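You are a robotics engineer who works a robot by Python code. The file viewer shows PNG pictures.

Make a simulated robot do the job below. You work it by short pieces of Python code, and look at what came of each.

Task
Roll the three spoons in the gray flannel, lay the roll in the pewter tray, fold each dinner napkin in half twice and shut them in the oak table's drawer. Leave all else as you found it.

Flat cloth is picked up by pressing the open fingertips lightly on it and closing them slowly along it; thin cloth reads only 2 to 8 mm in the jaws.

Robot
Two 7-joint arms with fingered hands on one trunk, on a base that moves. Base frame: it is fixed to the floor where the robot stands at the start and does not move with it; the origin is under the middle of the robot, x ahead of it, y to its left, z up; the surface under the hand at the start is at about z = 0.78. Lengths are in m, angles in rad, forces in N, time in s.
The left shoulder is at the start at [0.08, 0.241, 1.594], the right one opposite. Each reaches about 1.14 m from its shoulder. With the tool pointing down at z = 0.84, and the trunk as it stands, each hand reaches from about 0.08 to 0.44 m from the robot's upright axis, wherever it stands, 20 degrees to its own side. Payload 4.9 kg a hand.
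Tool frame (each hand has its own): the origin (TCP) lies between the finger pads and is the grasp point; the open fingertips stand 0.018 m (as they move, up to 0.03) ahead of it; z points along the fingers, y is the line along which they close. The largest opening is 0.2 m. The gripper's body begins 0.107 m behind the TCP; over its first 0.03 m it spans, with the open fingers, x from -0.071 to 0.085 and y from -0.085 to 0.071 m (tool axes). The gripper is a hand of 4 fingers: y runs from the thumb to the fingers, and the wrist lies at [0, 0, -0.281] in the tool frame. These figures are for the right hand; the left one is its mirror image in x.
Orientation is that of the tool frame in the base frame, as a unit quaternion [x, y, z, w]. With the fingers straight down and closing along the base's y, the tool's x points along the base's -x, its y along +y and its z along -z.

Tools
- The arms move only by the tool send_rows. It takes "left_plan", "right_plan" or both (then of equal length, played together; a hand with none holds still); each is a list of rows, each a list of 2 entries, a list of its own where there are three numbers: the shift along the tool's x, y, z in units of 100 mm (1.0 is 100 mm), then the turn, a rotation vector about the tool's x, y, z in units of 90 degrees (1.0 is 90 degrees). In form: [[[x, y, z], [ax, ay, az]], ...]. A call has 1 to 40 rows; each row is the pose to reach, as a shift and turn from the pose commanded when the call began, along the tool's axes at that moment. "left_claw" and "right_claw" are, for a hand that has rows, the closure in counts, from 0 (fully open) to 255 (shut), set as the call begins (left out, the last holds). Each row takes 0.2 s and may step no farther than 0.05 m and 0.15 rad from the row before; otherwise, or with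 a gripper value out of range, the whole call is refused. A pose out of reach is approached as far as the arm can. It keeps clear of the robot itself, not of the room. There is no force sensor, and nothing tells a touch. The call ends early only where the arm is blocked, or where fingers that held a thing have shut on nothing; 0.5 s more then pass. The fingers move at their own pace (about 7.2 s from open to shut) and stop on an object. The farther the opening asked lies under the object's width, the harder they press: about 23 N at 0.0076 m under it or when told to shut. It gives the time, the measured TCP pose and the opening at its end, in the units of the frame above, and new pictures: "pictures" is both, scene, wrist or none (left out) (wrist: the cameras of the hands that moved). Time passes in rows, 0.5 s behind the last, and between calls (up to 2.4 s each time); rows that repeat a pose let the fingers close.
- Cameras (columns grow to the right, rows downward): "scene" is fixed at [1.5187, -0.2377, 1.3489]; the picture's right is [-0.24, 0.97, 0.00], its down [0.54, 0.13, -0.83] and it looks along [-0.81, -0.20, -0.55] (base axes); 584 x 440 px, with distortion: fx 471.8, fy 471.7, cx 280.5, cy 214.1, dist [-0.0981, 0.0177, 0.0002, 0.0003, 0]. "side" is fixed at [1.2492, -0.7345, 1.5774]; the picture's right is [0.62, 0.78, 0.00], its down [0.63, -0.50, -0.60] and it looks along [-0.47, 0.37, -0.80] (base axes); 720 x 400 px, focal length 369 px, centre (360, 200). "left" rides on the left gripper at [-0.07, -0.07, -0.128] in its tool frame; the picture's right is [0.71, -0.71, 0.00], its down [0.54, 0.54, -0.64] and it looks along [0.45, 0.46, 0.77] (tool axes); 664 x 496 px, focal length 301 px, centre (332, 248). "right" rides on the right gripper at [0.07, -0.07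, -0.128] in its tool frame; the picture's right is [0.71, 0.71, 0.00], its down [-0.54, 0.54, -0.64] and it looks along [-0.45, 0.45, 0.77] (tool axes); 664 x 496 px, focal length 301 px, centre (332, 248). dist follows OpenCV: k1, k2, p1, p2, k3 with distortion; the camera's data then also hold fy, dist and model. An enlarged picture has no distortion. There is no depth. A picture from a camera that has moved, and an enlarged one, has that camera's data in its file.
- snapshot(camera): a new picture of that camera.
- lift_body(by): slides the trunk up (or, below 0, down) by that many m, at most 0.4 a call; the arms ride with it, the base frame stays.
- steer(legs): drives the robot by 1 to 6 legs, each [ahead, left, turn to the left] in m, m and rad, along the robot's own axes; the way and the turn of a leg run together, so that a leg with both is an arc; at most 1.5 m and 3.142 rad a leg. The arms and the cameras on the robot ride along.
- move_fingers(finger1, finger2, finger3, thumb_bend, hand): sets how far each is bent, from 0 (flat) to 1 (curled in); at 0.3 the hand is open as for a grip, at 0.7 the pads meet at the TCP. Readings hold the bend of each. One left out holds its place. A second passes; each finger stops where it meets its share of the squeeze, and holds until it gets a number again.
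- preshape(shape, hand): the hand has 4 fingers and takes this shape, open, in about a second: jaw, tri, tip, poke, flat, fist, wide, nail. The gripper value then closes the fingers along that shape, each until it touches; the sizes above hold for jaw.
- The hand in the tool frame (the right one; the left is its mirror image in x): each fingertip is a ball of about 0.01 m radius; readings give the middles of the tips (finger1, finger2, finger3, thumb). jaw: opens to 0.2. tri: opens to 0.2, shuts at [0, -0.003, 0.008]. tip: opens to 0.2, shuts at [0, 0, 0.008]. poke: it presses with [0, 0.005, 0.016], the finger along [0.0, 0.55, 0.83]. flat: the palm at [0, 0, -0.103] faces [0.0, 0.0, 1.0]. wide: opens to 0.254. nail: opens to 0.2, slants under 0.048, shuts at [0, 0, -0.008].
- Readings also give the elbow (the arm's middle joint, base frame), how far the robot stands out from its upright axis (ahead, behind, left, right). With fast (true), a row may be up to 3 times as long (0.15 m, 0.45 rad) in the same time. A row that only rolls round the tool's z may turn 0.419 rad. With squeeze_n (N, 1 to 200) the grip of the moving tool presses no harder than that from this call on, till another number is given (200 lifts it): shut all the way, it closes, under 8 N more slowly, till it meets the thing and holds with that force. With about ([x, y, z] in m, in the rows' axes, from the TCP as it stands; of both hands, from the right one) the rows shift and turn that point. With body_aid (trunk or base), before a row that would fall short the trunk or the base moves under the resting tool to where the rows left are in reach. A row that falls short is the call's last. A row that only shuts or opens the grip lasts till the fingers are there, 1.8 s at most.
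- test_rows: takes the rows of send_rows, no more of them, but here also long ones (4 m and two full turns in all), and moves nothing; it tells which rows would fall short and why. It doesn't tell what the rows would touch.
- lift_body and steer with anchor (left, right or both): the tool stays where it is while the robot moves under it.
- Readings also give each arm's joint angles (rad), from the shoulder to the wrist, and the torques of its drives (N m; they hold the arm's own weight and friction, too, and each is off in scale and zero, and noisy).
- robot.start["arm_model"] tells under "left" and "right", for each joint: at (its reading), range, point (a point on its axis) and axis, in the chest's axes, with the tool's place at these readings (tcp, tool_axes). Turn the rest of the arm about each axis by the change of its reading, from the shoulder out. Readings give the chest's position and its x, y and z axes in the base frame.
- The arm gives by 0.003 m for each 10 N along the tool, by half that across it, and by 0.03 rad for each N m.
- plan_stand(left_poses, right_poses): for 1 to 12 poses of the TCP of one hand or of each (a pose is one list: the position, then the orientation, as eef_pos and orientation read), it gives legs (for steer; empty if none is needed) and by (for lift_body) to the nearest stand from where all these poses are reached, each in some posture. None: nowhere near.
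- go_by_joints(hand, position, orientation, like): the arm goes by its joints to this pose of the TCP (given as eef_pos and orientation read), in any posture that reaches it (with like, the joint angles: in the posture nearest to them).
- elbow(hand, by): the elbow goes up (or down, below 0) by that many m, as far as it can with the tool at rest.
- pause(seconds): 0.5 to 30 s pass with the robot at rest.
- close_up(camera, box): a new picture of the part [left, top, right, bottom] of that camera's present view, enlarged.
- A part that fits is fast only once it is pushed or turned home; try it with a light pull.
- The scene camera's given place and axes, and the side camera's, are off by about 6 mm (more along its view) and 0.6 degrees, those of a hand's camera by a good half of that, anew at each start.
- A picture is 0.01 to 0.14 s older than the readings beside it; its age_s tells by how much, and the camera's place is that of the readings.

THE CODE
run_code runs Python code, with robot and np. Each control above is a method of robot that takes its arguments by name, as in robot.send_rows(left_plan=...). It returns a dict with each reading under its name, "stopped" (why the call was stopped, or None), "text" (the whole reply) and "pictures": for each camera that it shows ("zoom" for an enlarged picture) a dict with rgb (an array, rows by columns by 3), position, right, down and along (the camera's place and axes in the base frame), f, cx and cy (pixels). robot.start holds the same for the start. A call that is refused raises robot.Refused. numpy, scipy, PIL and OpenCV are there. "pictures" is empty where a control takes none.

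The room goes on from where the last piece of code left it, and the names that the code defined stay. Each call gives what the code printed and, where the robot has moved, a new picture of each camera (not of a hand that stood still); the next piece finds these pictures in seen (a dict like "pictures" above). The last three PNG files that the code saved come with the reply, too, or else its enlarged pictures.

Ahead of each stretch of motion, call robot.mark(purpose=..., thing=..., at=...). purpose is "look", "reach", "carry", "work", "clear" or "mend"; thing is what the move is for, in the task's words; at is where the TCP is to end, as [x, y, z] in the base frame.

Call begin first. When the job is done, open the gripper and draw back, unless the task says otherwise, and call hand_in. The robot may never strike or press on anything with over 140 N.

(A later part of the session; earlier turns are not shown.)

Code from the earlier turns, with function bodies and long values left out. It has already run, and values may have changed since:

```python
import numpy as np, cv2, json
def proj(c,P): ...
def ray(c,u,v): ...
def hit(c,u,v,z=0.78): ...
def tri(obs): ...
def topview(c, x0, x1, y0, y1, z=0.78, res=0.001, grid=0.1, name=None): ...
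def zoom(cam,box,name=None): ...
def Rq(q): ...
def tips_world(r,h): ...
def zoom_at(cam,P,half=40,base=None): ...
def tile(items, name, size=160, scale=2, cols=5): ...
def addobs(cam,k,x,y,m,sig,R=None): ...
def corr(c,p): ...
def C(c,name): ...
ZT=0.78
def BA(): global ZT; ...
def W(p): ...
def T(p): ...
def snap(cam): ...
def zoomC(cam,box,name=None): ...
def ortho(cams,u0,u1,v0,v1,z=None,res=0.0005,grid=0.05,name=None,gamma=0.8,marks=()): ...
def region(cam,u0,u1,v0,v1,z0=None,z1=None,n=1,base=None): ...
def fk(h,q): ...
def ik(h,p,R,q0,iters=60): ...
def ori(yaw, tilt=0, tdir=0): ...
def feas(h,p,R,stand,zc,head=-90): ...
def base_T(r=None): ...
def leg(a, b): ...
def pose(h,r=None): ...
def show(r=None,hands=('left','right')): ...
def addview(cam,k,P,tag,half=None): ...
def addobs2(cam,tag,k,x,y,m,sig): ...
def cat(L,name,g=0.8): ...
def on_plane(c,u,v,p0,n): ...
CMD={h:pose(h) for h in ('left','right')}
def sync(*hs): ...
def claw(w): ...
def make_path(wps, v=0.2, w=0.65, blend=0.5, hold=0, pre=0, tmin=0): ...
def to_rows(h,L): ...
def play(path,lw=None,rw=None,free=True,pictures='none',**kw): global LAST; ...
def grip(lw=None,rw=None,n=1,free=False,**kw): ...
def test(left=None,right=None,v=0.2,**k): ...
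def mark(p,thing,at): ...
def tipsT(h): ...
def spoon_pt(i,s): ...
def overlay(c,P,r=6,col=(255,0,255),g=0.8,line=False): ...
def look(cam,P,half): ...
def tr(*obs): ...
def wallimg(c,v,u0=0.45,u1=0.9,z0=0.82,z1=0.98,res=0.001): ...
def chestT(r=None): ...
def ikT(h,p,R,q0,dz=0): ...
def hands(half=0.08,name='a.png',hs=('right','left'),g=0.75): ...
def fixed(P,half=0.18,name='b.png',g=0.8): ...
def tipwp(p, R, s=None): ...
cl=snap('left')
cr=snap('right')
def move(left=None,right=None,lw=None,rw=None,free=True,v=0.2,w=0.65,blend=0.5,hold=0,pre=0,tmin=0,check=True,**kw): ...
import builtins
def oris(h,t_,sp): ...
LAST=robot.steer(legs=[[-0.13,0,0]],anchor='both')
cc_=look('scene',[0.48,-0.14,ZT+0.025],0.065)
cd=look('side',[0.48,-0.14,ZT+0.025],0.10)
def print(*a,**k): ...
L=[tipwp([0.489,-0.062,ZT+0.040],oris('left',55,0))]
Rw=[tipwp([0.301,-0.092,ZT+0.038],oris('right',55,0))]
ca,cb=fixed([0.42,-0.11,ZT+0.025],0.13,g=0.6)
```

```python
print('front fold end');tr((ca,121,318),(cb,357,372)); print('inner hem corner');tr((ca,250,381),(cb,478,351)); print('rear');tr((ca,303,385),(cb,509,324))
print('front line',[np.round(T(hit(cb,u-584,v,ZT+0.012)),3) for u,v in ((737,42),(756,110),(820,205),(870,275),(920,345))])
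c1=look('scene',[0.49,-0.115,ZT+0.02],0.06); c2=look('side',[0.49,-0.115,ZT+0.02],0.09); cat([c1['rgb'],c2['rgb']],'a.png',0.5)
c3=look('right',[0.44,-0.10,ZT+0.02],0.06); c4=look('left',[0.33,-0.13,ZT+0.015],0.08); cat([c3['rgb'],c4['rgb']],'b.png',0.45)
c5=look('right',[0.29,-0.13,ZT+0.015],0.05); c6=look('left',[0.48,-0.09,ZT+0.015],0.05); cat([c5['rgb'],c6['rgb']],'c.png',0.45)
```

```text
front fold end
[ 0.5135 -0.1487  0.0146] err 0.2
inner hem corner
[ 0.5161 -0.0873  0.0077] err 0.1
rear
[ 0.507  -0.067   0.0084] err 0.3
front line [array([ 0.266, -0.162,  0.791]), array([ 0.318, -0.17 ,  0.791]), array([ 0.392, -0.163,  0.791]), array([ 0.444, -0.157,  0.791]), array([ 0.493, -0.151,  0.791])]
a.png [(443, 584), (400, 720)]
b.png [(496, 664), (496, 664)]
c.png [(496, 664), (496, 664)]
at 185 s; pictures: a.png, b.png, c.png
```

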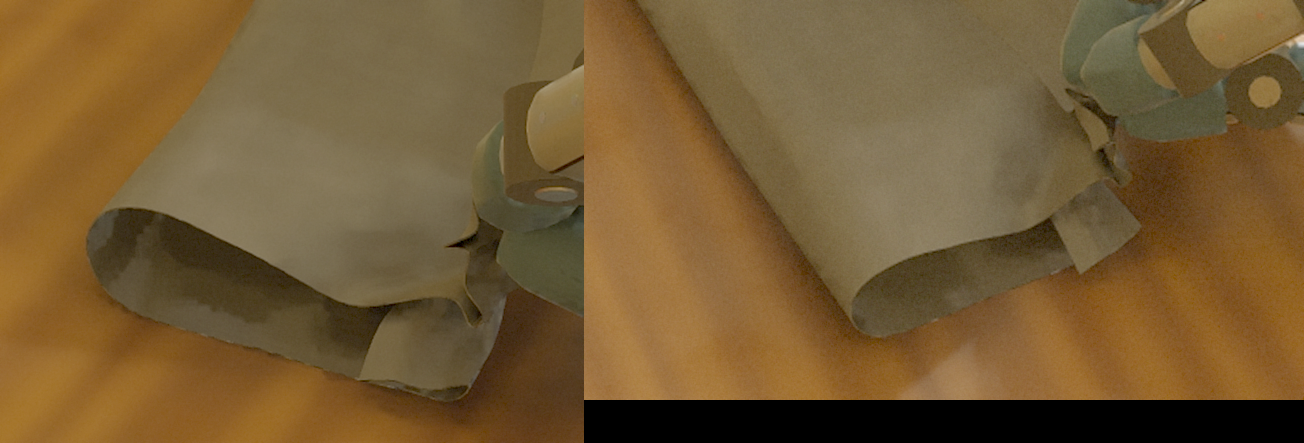

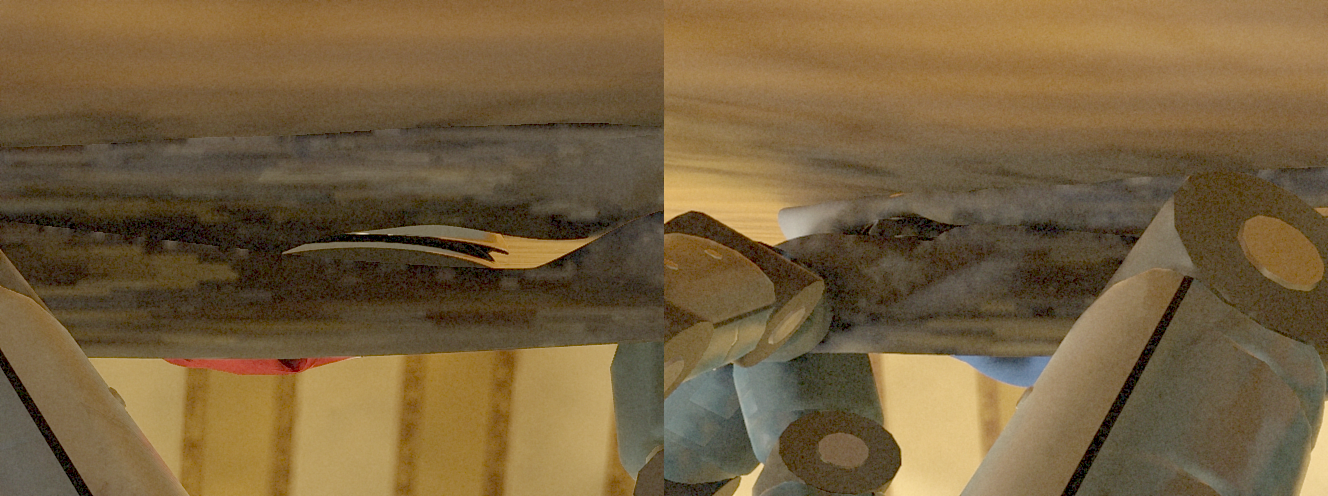

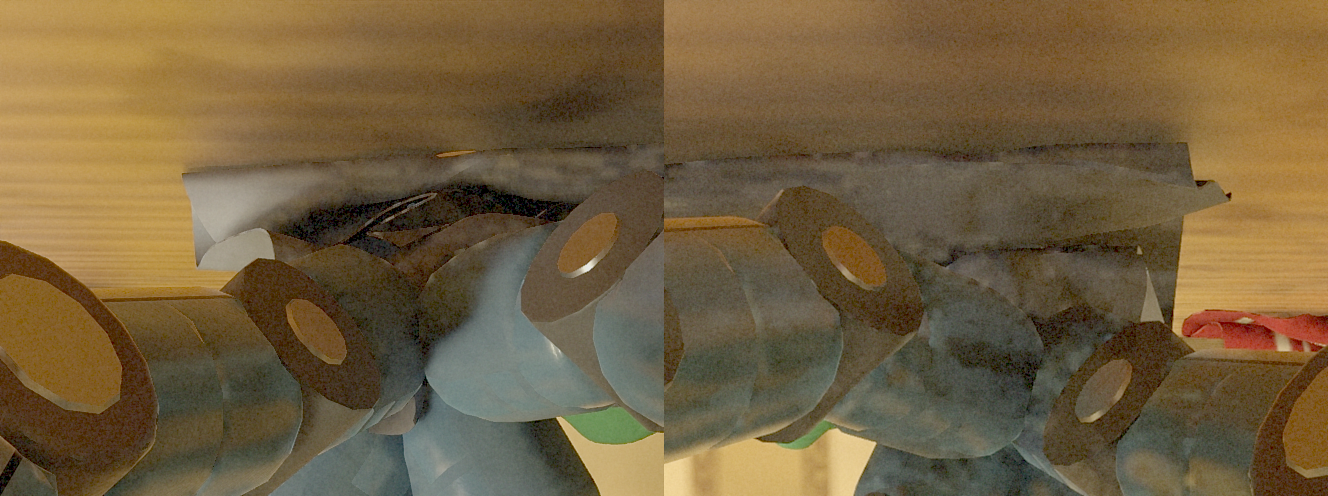

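```python
mark('mend','gray flannel',[0.486,-0.25,ZT+0.03])
L=[tipwp([0.488,-0.10,ZT+0.062],oris('left',45,0)),tipwp([0.487,-0.16,ZT+0.075],oris('left',22,0)),tipwp([0.486,-0.22,ZT+0.055],ori(-135)),tipwp([0.486,-0.258,ZT+0.022],ori(-135))]
Rw=[tipwp([0.301,-0.12,ZT+0.058],oris('right',45,0)),tipwp([0.300,-0.175,ZT+0.07],oris('right',22,0)),tipwp([0.299,-0.232,ZT+0.052],ori(-45)),tipwp([0.299,-0.268,ZT+0.022],ori(-45))]
move(left=L,right=Rw,v=0.08,w=0.5)
ca,cb=fixed([0.40,-0.14,ZT+0.02],0.15,g=0.7); show()
```

```text
rows 17 err mm/deg {'left': ([1.0, 0.1, 0.3], np.float64(0.4)), 'right': ([-0.6, -0.3, 0.0], np.float64(0.5))} w {'left': 0.0012, 'right': 0.0015}
b.png [(443, 584), (400, 720)]
t 188.3 stopped None base [ 0.367  0.478 -1.588] chest z 1.4241
left [ 0.487  -0.2579  0.8095] y [-0.7  -0.71 -0.  ] z [ 0.  0. -1.] w 0.0012 jaw q [ 0.51  1.18 -1.83  1.3   1.23 -1.24  0.13] elb [0.77 0.02 1.24]
right [ 0.2984 -0.2683  0.8092] y [ 0.7  -0.71 -0.  ] z [ 0.  0. -1.] w 0.0015 jaw q [ 0.35  1.16 -1.77  1.17  1.25 -1.24  0.13] elb [0.02 0.01 1.24]
at 188 s; pictures: scene, right, left, side, b.png
```

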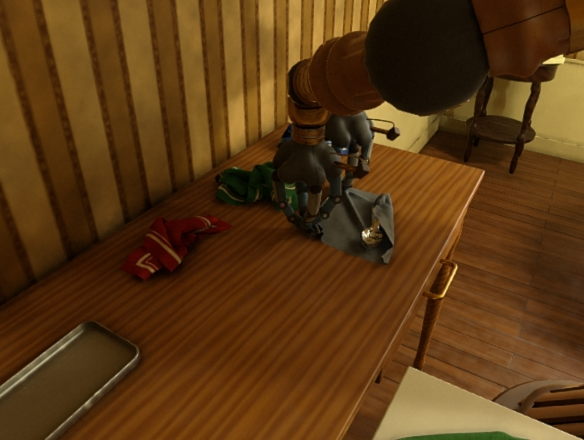

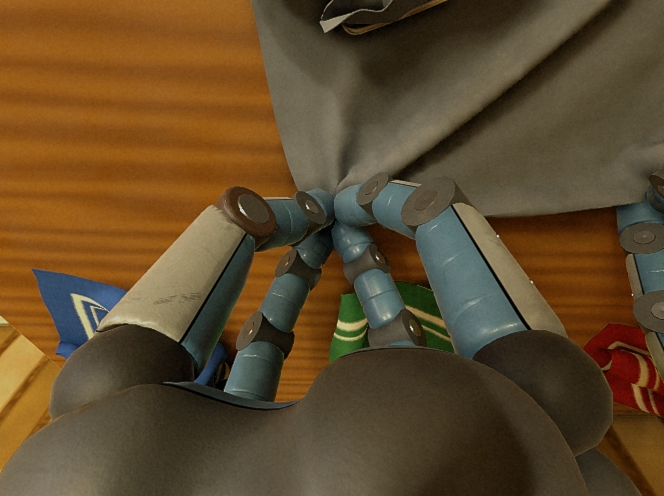

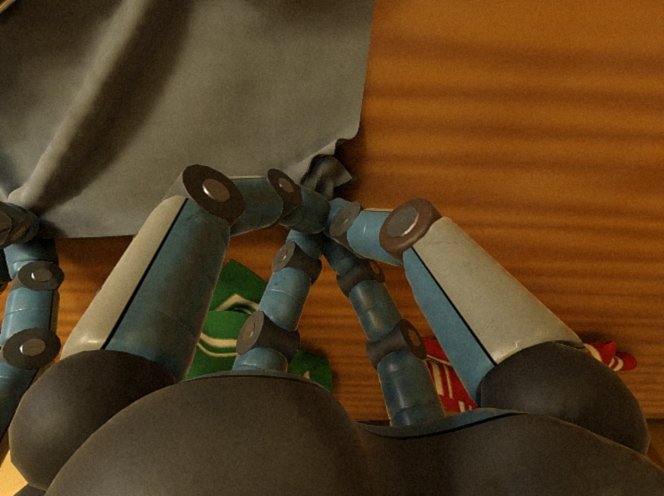

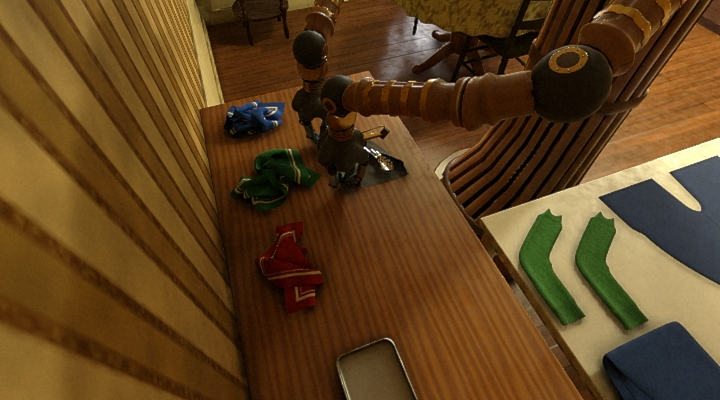

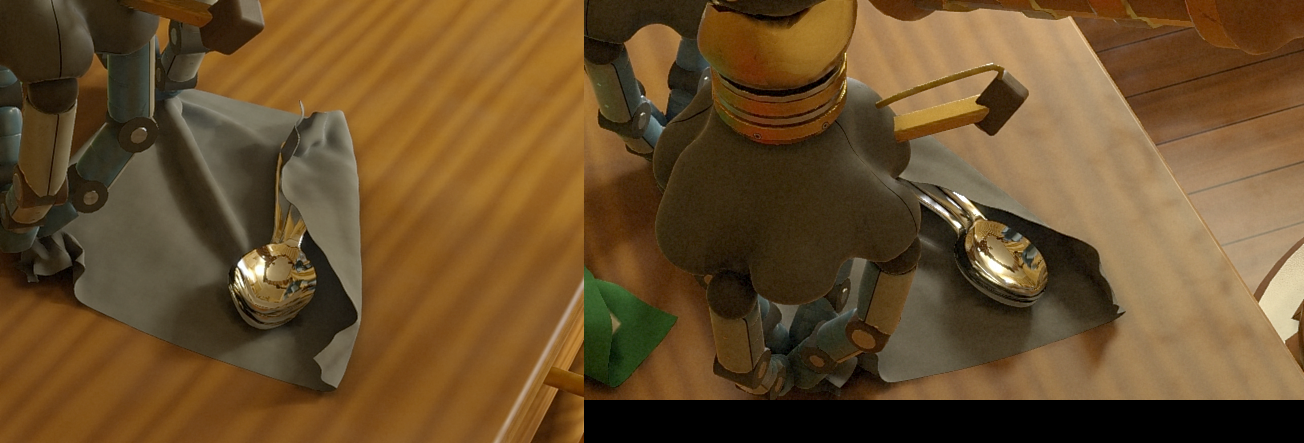

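```python
print('tip');tr((ca,259,303),(cb,454,288)); print('neck');tr((ca,285,243),(cb,394,220)); print('near L corner');tr((ca,337,388),(cb,539,316))
cr=snap('right'); print('near R corner'); tr((ca,300,102),(cr,324,32)); print('rear R fold',T(hit(ca,343,113,ZT+0.01)))
ortho(region('scene',0.22,0.56,-0.33,-0.03),0.22,0.56,-0.32,-0.02,z=ZT+0.005,name='a.png',res=0.0005)
```

```text
tip
[ 0.4879 -0.12    0.0297] err 0.4
neck
[ 0.4285 -0.1307  0.0265] err 1.0
near L corner
[ 0.5019 -0.0731  0.0056] err 1.4
near R corner
[ 0.2956 -0.1784  0.0274] err 0.2
rear R fold [ 0.26531616 -0.1618973   0.78919145]
at 188 s; pictures: a.png
```

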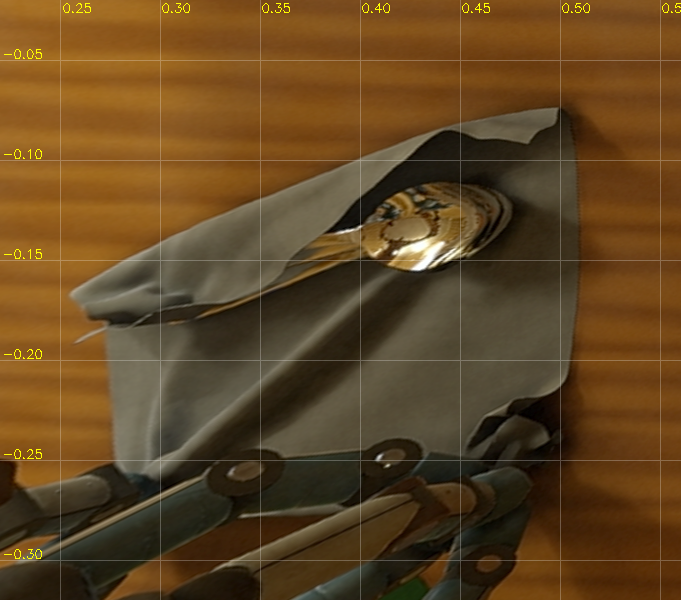

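```python
mark('mend','spoons',[0.495,-0.125,ZT+0.027])
pl=CMD['left'][0]; pr=CMD['right'][0]
move(left=[(pl+[0,-0.004,0.002],None)],right=[(pr+[0,0,0.002],None)],lw=0.085,rw=0.05,tmin=1.0)
move(left=[(pl+[0,-0.004,0.045],None,0.08),([0.495,-0.124,ZT+0.075],ori(-135),0.12)],right=[(pr+[0,0,0.045],None,0.08),([0.315,-0.146,ZT+0.075],ori(-45),0.12)])
hands(0.14); ca,cb=fixed([0.40,-0.18,ZT+0.02],0.16,g=0.7); show()
```

```text
rows 5 err mm/deg {'left': ([2.6, 0.0, -0.5], np.float64(0.5)), 'right': ([-3.2, -1.2, -1.5], np.float64(0.3))} w {'left': 0.0849, 'right': 0.0499}
rows 12 err mm/deg {'left': ([0.8, -0.0, -0.2], np.float64(0.2)), 'right': ([-0.7, 0.5, 0.2], np.float64(0.4))} w {'left': 0.0849, 'right': 0.0499}
a.png [(496, 664), (496, 664)]
b.png [(443, 584), (400, 720)]
t 193.3 stopped None base [ 0.367  0.478 -1.588] chest z 1.4234
left [ 0.4958 -0.124   0.854 ] y [-0.71 -0.7   0.  ] z [-0.  0. -1.] w 0.0849 jaw q [ 0.74  1.23 -1.94  1.81  1.13 -1.31  0.42] elb [0.85 0.06 1.26]
right [ 0.3143 -0.1455  0.8544] y [ 0.71 -0.71 -0.  ] z [-0.01 -0.   -1.  ] w 0.0499 jaw q [ 0.51  1.2  -1.86  1.66  1.15 -1.34  0.46] elb [-0.05  0.03  1.25]
at 193 s; pictures: scene, right, left, side, a.png, b.png
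```

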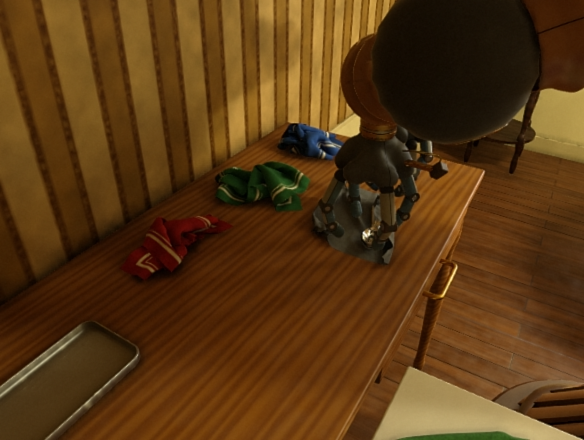

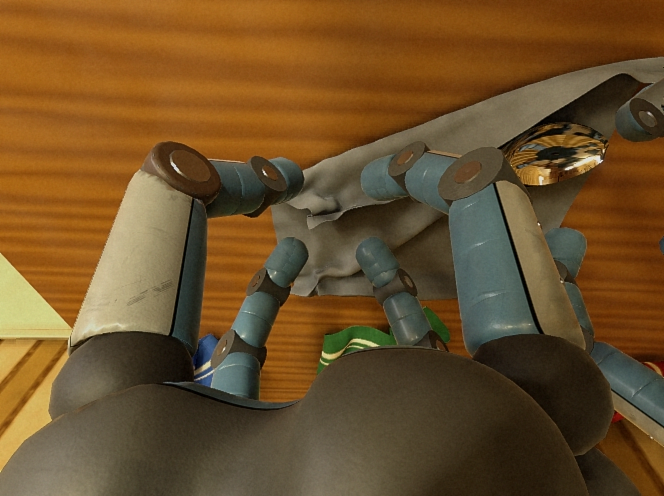

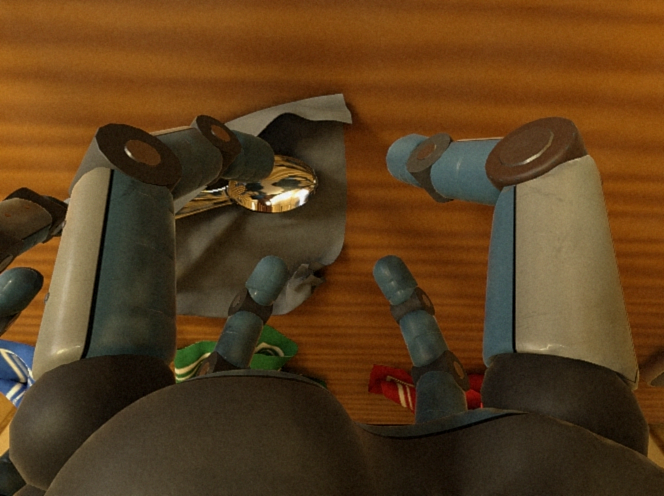

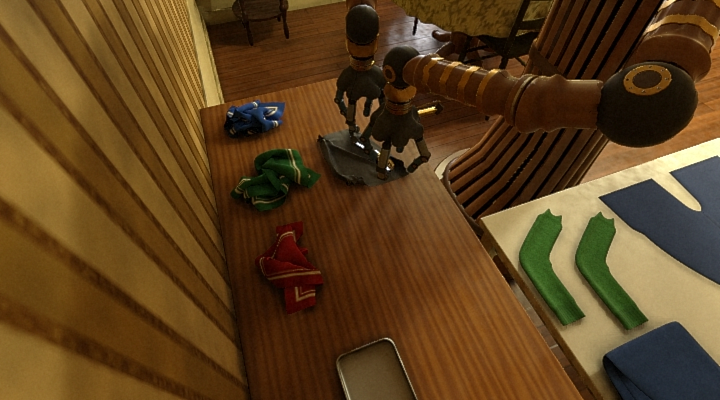

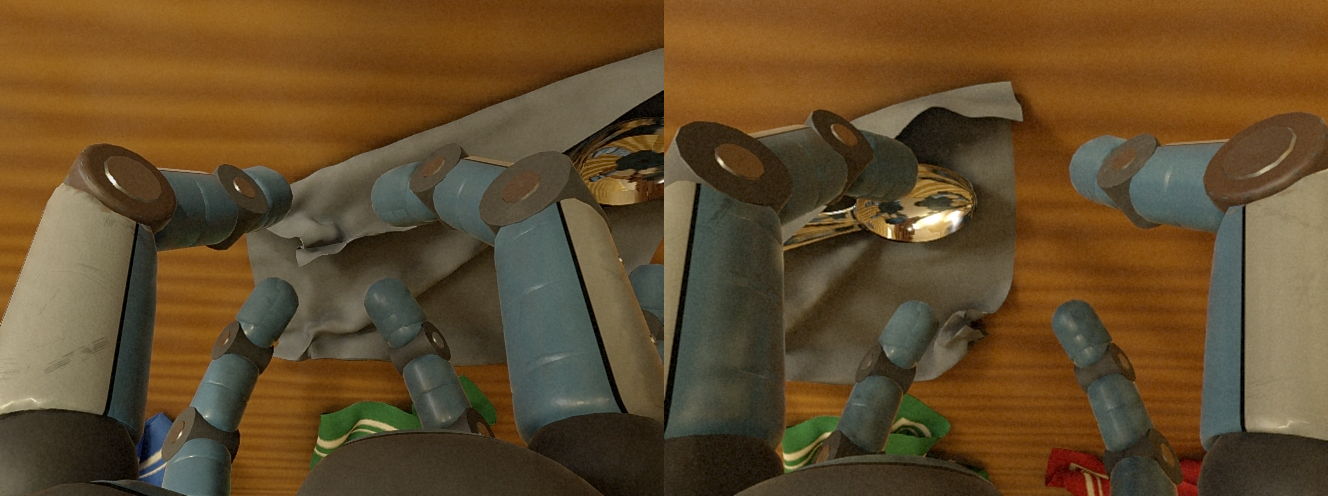

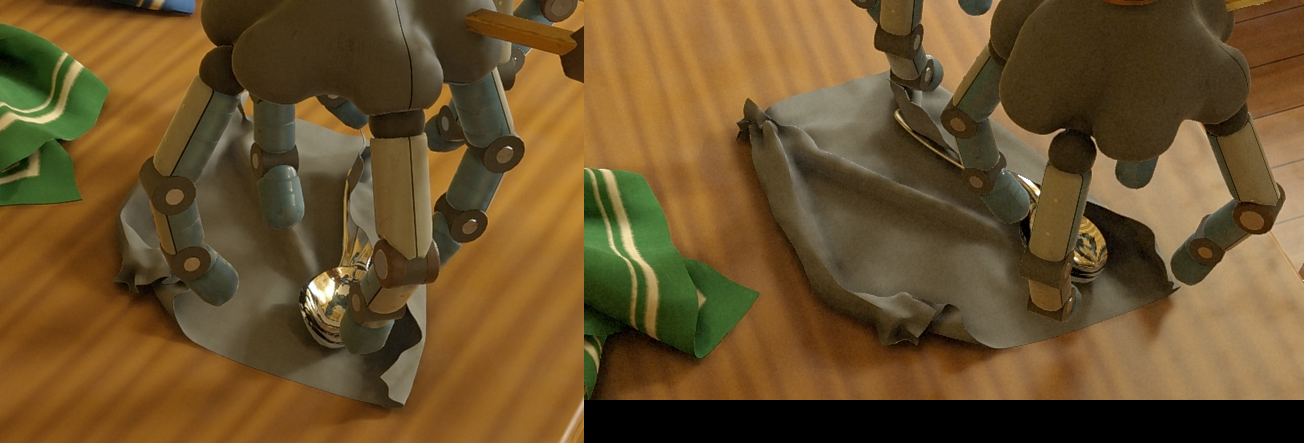

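```python
QL=np.array([0.494,-0.1235,ZT]); QR=np.array([0.315,-0.154,ZT])
move(left=[(QL+[0,0,0.0255],ori(-135),0.05)],right=[(QR+[0,0,0.0195],ori(-45),0.05)],free=False)
hands(0.1,'c.png')
move(left=[(QL+[0.002,-0.040,0.0255],None,0.025)],free=False)
hands(0.14); ca,cb=fixed([0.42,-0.15,ZT+0.02],0.14,g=0.7)
```

```text
rows 9 err mm/deg {'left': ([-0.3, -0.5, -0.2], np.float64(0.3)), 'right': ([0.7, 0.2, 1.3], np.float64(0.4))} w {'left': 0.0849, 'right': 0.0499}
c.png [(496, 664), (496, 664)]
rows 11 err mm/deg {'left': ([-0.3, -0.6, 0.0], np.float64(0.3))} w {'left': 0.0853}
a.png [(496, 664), (496, 664)]
b.png [(443, 584), (400, 720)]
at 199 s; pictures: scene, right, left, side, c.png, a.png, b.png
```

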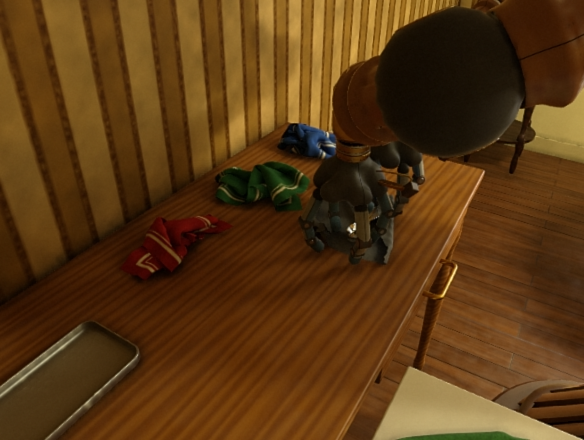

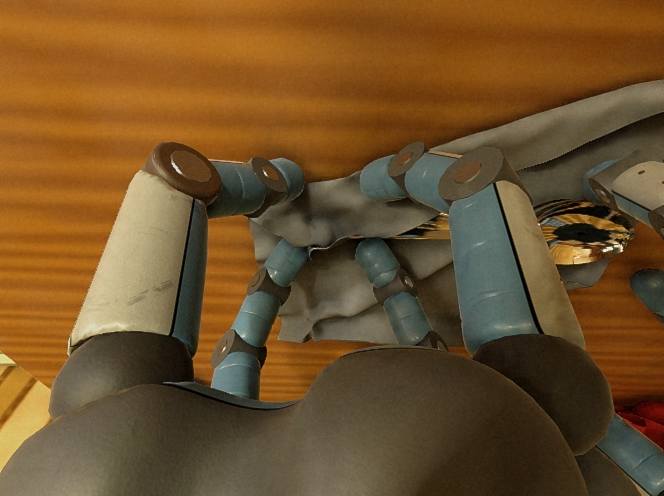

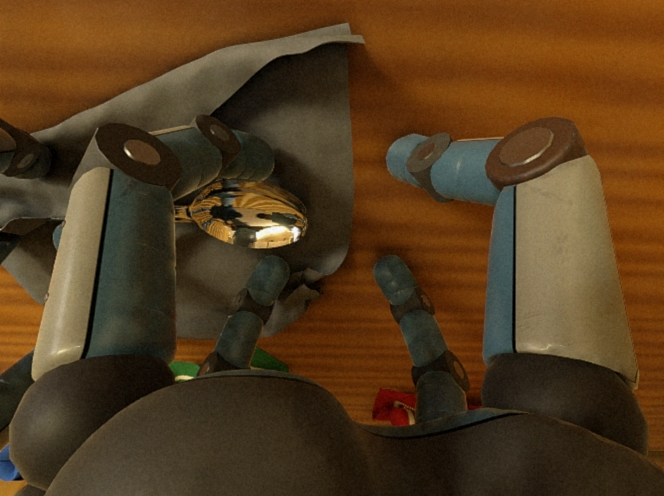

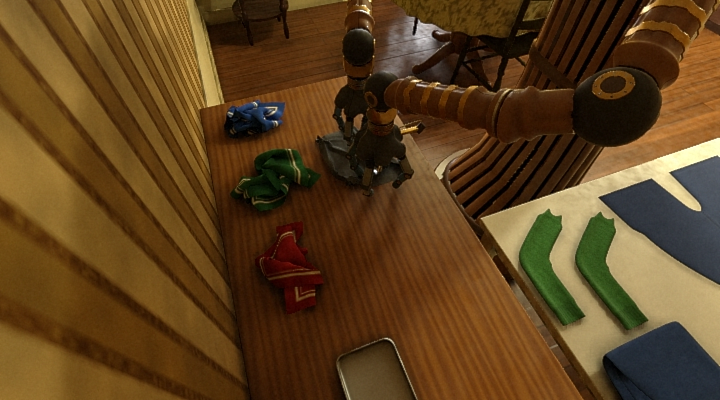

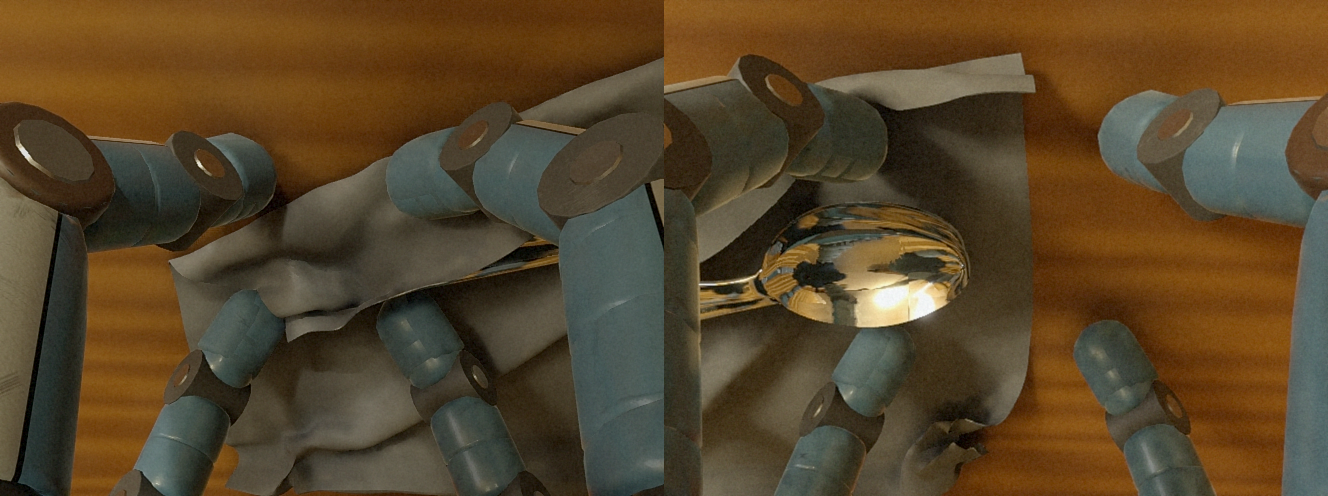

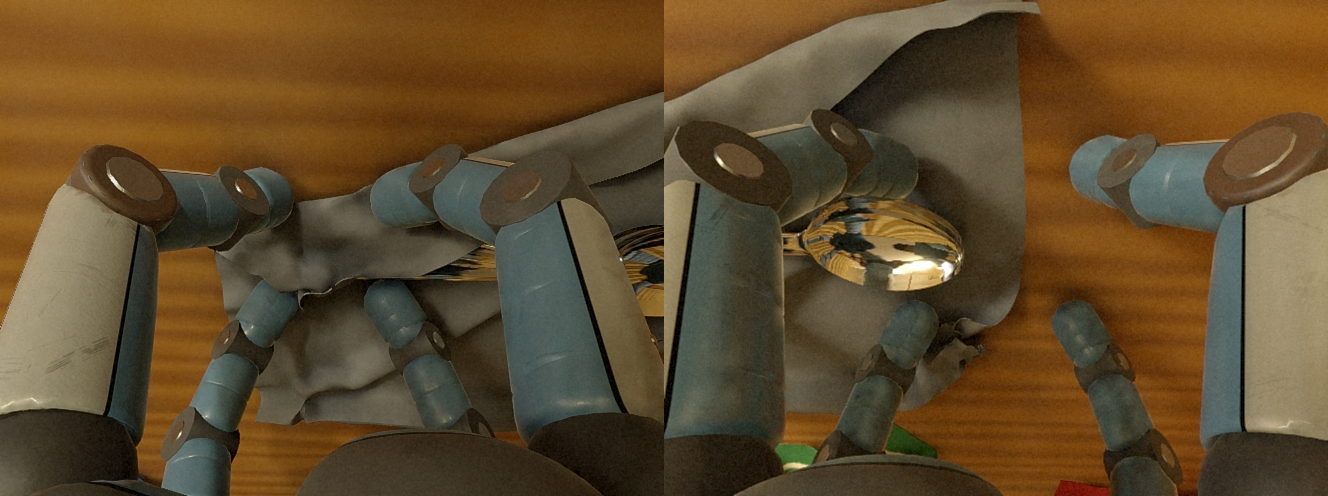

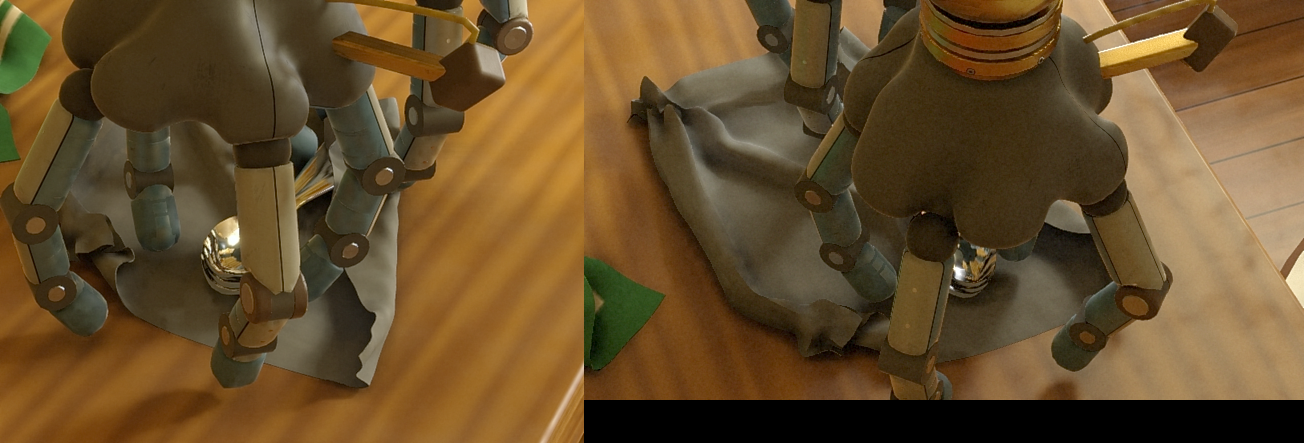

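```python
QL=np.array([0.474,-0.085,ZT])
mark('mend','gray flannel',QL+[0,0,0.021])
pl=CMD['left'][0]
move(left=[(pl+[0,0.003,0.04],None,0.07),(QL+[0,0,0.066],None,0.08)],free=False)
move(left=[(QL+[0,0,0.05],None,0.05)],lw=0.038,tmin=1.0,free=False)
cl=look('left',QL+[0,-0.01,0.015],0.09); ca=look('scene',QL+[0,-0.02,0.02],0.08); cb=look('side',QL+[0,-0.02,0.02],0.11)
tp=tipsT('left'); tp[:,2]=ZT+0.013
cat([overlay(cl,tp),overlay(ca,tp)],'a.png',0.9); cat([overlay(cb,tp)],'b.png',0.9)
```

```text
rows 11 err mm/deg {'left': ([0.1, -0.4, 0.4], np.float64(0.2))} w {'left': 0.0853}
rows 5 err mm/deg {'left': ([-0.8, -0.1, -0.1], np.float64(0.3))} w {'left': 0.0387}
a.png [(496, 664), (443, 584)]
b.png [(400, 720)]
at 203 s; pictures: scene, left, side, a.png, b.png
```

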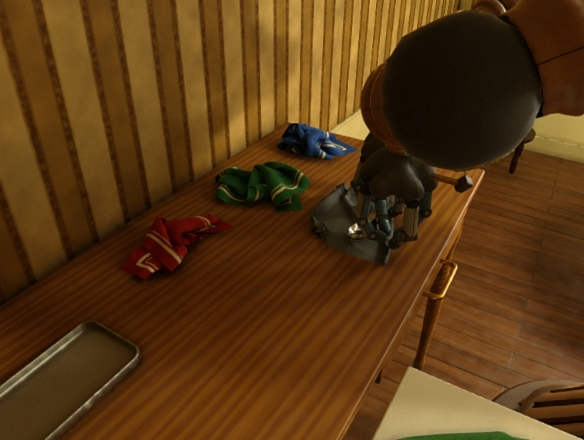

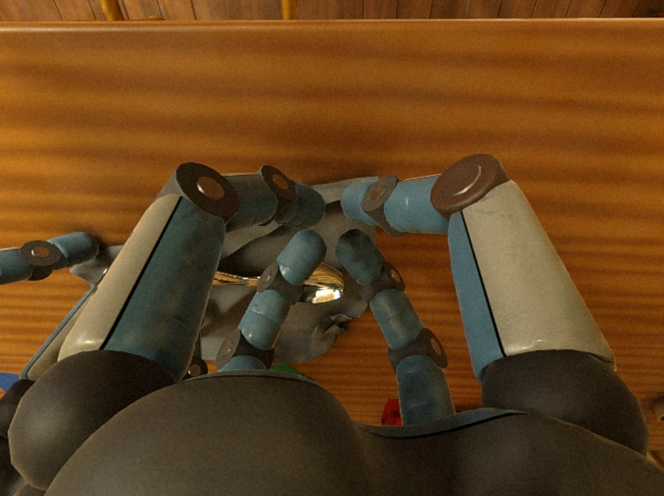

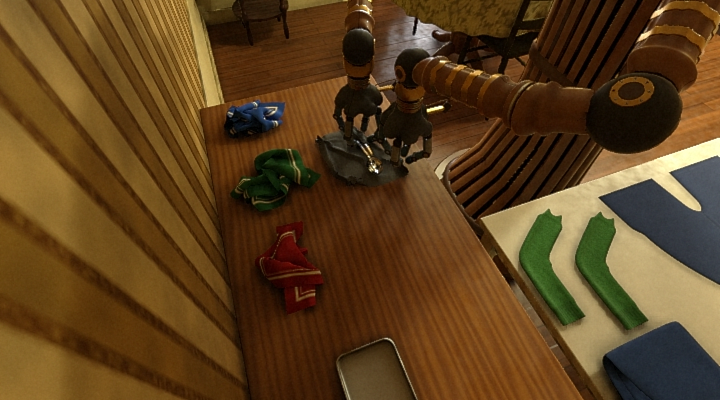

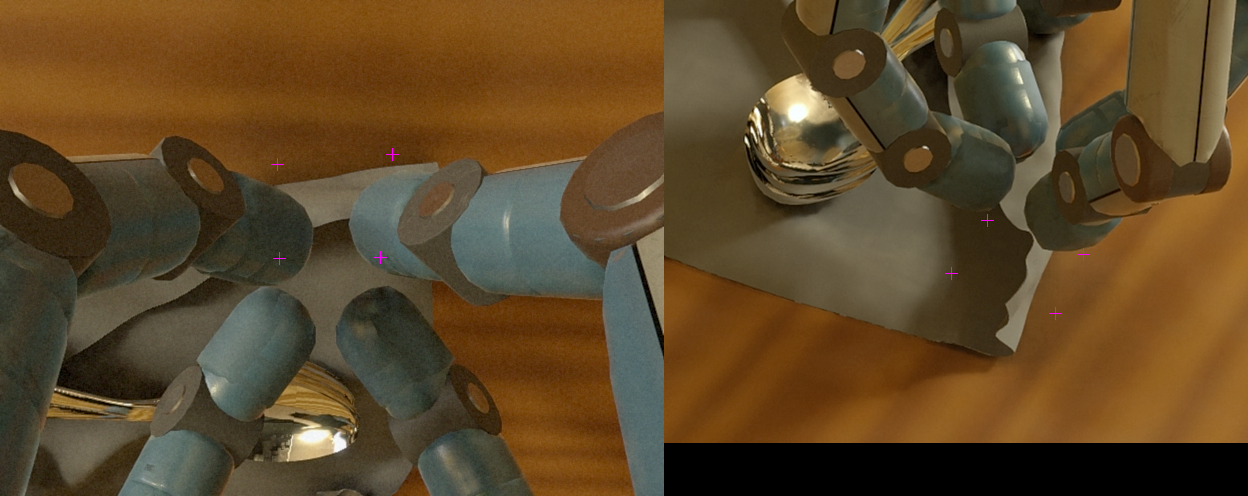

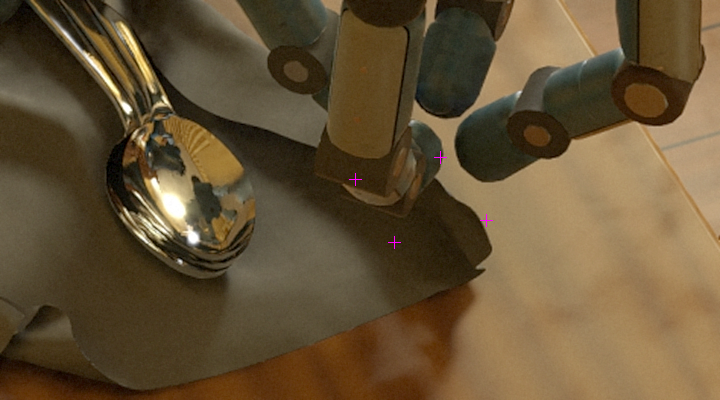

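```python
QL=np.array([0.476,-0.087,ZT])
move(left=[(QL+[0,-0.002,0.023],ori(-135),0.045)],free=False)
move(left=[(QL+[0,0.002,0.023],None)],lw=0,tmin=1.6,free=False,squeeze_n=14)
print(LAST['left_fingertips'])
mark('work','gray flannel',[0.485,-0.195,ZT+0.04])
move(left=[([0.478,-0.092,ZT+0.045],None,0.05),tipwp([0.482,-0.115,ZT+0.06],ori(-135,10,90))],v=0.05,free=False)
print(LAST['left_fingertips'])
hands(0.14); ca,cb=fixed([0.42,-0.15,ZT+0.02],0.14,g=0.7)
```

```text
rows 6 err mm/deg {'left': ([-0.2, 0.0, 0.1], np.float64(0.3))} w {'left': 0.0375}
rows 8 err mm/deg {'left': ([-0.6, -1.1, 1.8], np.float64(0.3))} w {'left': 0.0}
[[-0.0086, -0.0004, 0.012], [0.0019, 0.013, 0.0125], [0.0096, 0.0015, 0.0127], [0.0, -0.0111, 0.0112]]
rows 9 err mm/deg {'left': ([-0.9, -0.2, 0.2], np.float64(0.3))} w {'left': 0.0}
[[-0.0086, -0.0004, 0.012], [0.0019, 0.013, 0.0125], [0.0096, 0.0015, 0.0127], [0.0003, -0.0106, 0.0102]]
a.png [(496, 664), (496, 664)]
b.png [(443, 584), (400, 720)]
at 211 s; pictures: scene, left, side, a.png, b.png
```

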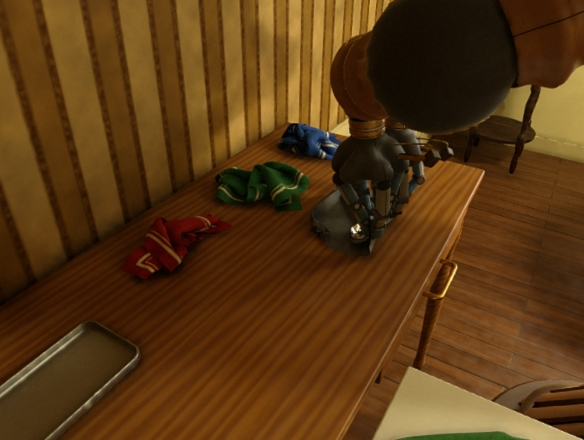

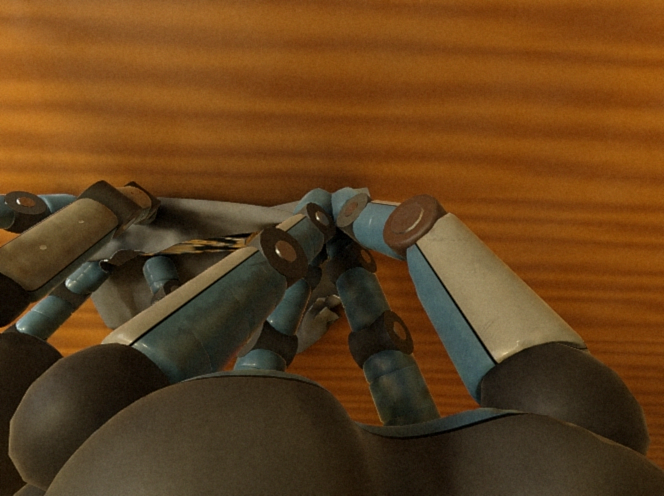

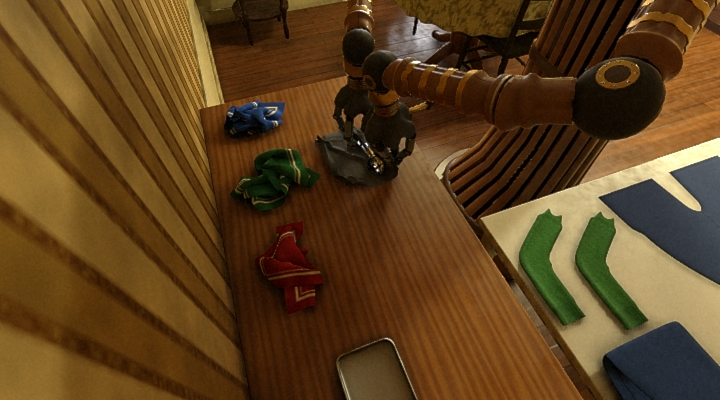

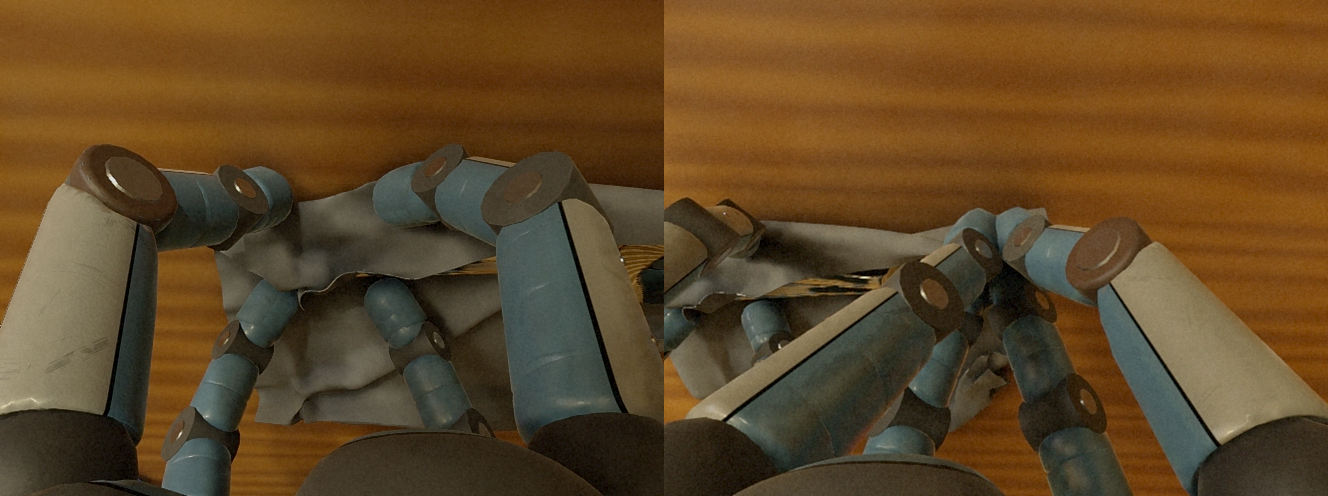

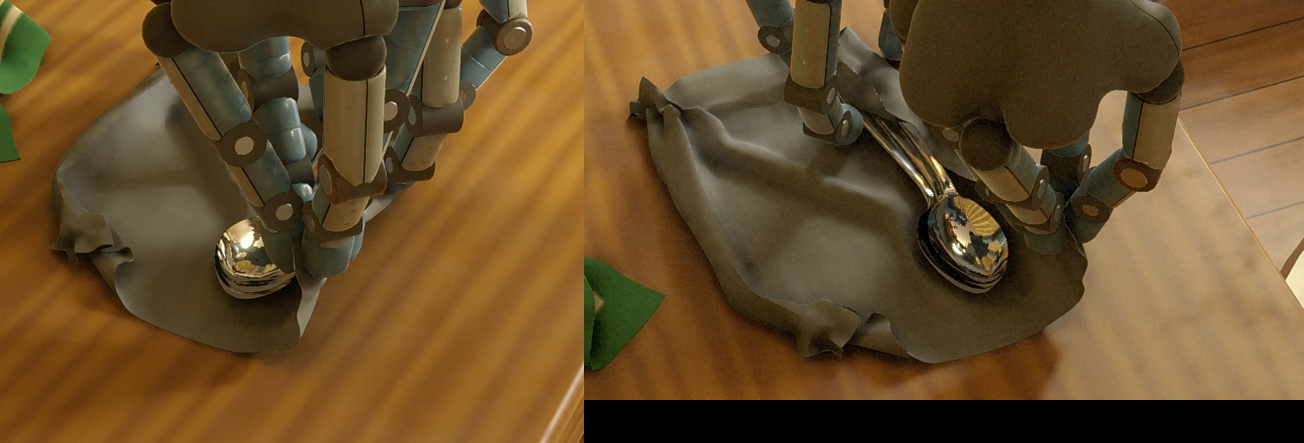

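```python
move(left=[tipwp([0.484,-0.155,ZT+0.056],ori(-135,28,90)),tipwp([0.486,-0.190,ZT+0.038],ori(-135,46,90))],v=0.04,w=0.4,free=False)
hands(0.14); ca,cb=fixed([0.44,-0.17,ZT+0.02],0.12,g=0.7); show()
```

```text
Traceback (most recent call last):
  File "code75", line 2, in <module>
    move(left=[tipwp([0.484,-0.155,ZT+0.056],ori(-135,28,90)),tipwp([0.486,-0.190,ZT+0.038],ori(-135,46,90))],v=0.04,w=0.4,free=False)
    ~~~~^^^^^^^^^^^^^^^^^^^^^^^^^^^^^^^^^^^^^^^^^^^^^^^^^^^^^^^^^^^^^^^^^^^^^^^^^^^^^^^^^^^^^^^^^^^^^^^^^^^^^^^^^^^^^^^^^^^^^^^^^^^^^^
  File "code59", line 9, in move
    if 'every row is in reach' not in r['text']: raise RuntimeError('NOT MOVED: '+r['text'].split('\n')[0])
                                                 ^^^^^^^^^^^^^^^^^^^^^^^^^^^^^^^^^^^^^^^^^^^^^^^^^^^^^^^^^^
RuntimeError: NOT MOVED: left hand would fall short: row 12, 13, 14 (row 12: the arm is stretched; short by 0.005 m and 0.035 rad; the last pose is in reach with the trunk moved by -0.1 m; with body_aid the robot looks for a place from which the rows are in reach)
at 214 s; pictures: scene, side
```

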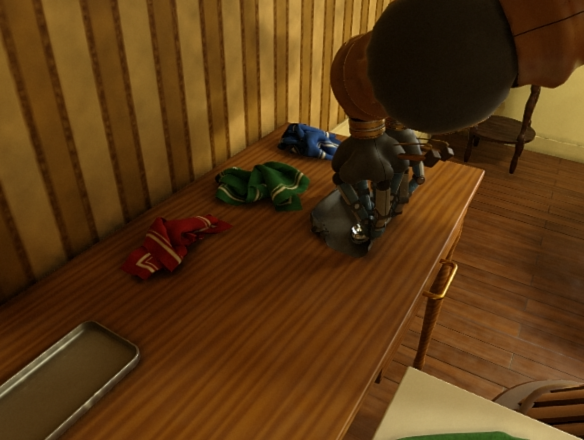

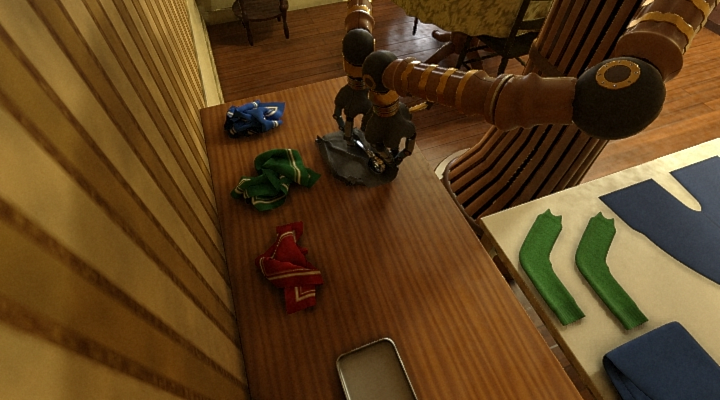

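```python
move(left=[tipwp([0.484,-0.155,ZT+0.056],ori(-135,22,90)),tipwp([0.486,-0.190,ZT+0.037],ori(-135,34,90))],v=0.04,w=0.4,free=False)
hands(0.14); ca,cb=fixed([0.44,-0.17,ZT+0.02],0.12,g=0.7); show()
```

```text
rows 13 err mm/deg {'left': ([-1.6, -0.4, -0.1], np.float64(0.6))} w {'left': 0.0}
a.png [(496, 664), (496, 664)]
b.png [(443, 584), (400, 720)]
t 218.5 stopped None base [ 0.367  0.478 -1.588] chest z 1.4229
left [ 0.4844 -0.1949  0.8227] y [-0.7  -0.59 -0.39] z [-0.01  0.55 -0.83] w 0.0 jaw q [ 0.24  1.14 -1.72  0.74  1.69 -1.66 -0.25] elb [ 0.66 -0.01  1.23]
right [ 0.316  -0.1537  0.8003] y [ 0.71 -0.71  0.01] z [ 0.01  0.   -1.  ] w 0.0502 jaw q [ 0.49  1.13 -1.89  1.55  1.12 -1.26  0.4 ] elb [-0.03  0.03  1.22]
at 220 s; pictures: scene, left, side, a.png, b.png
```

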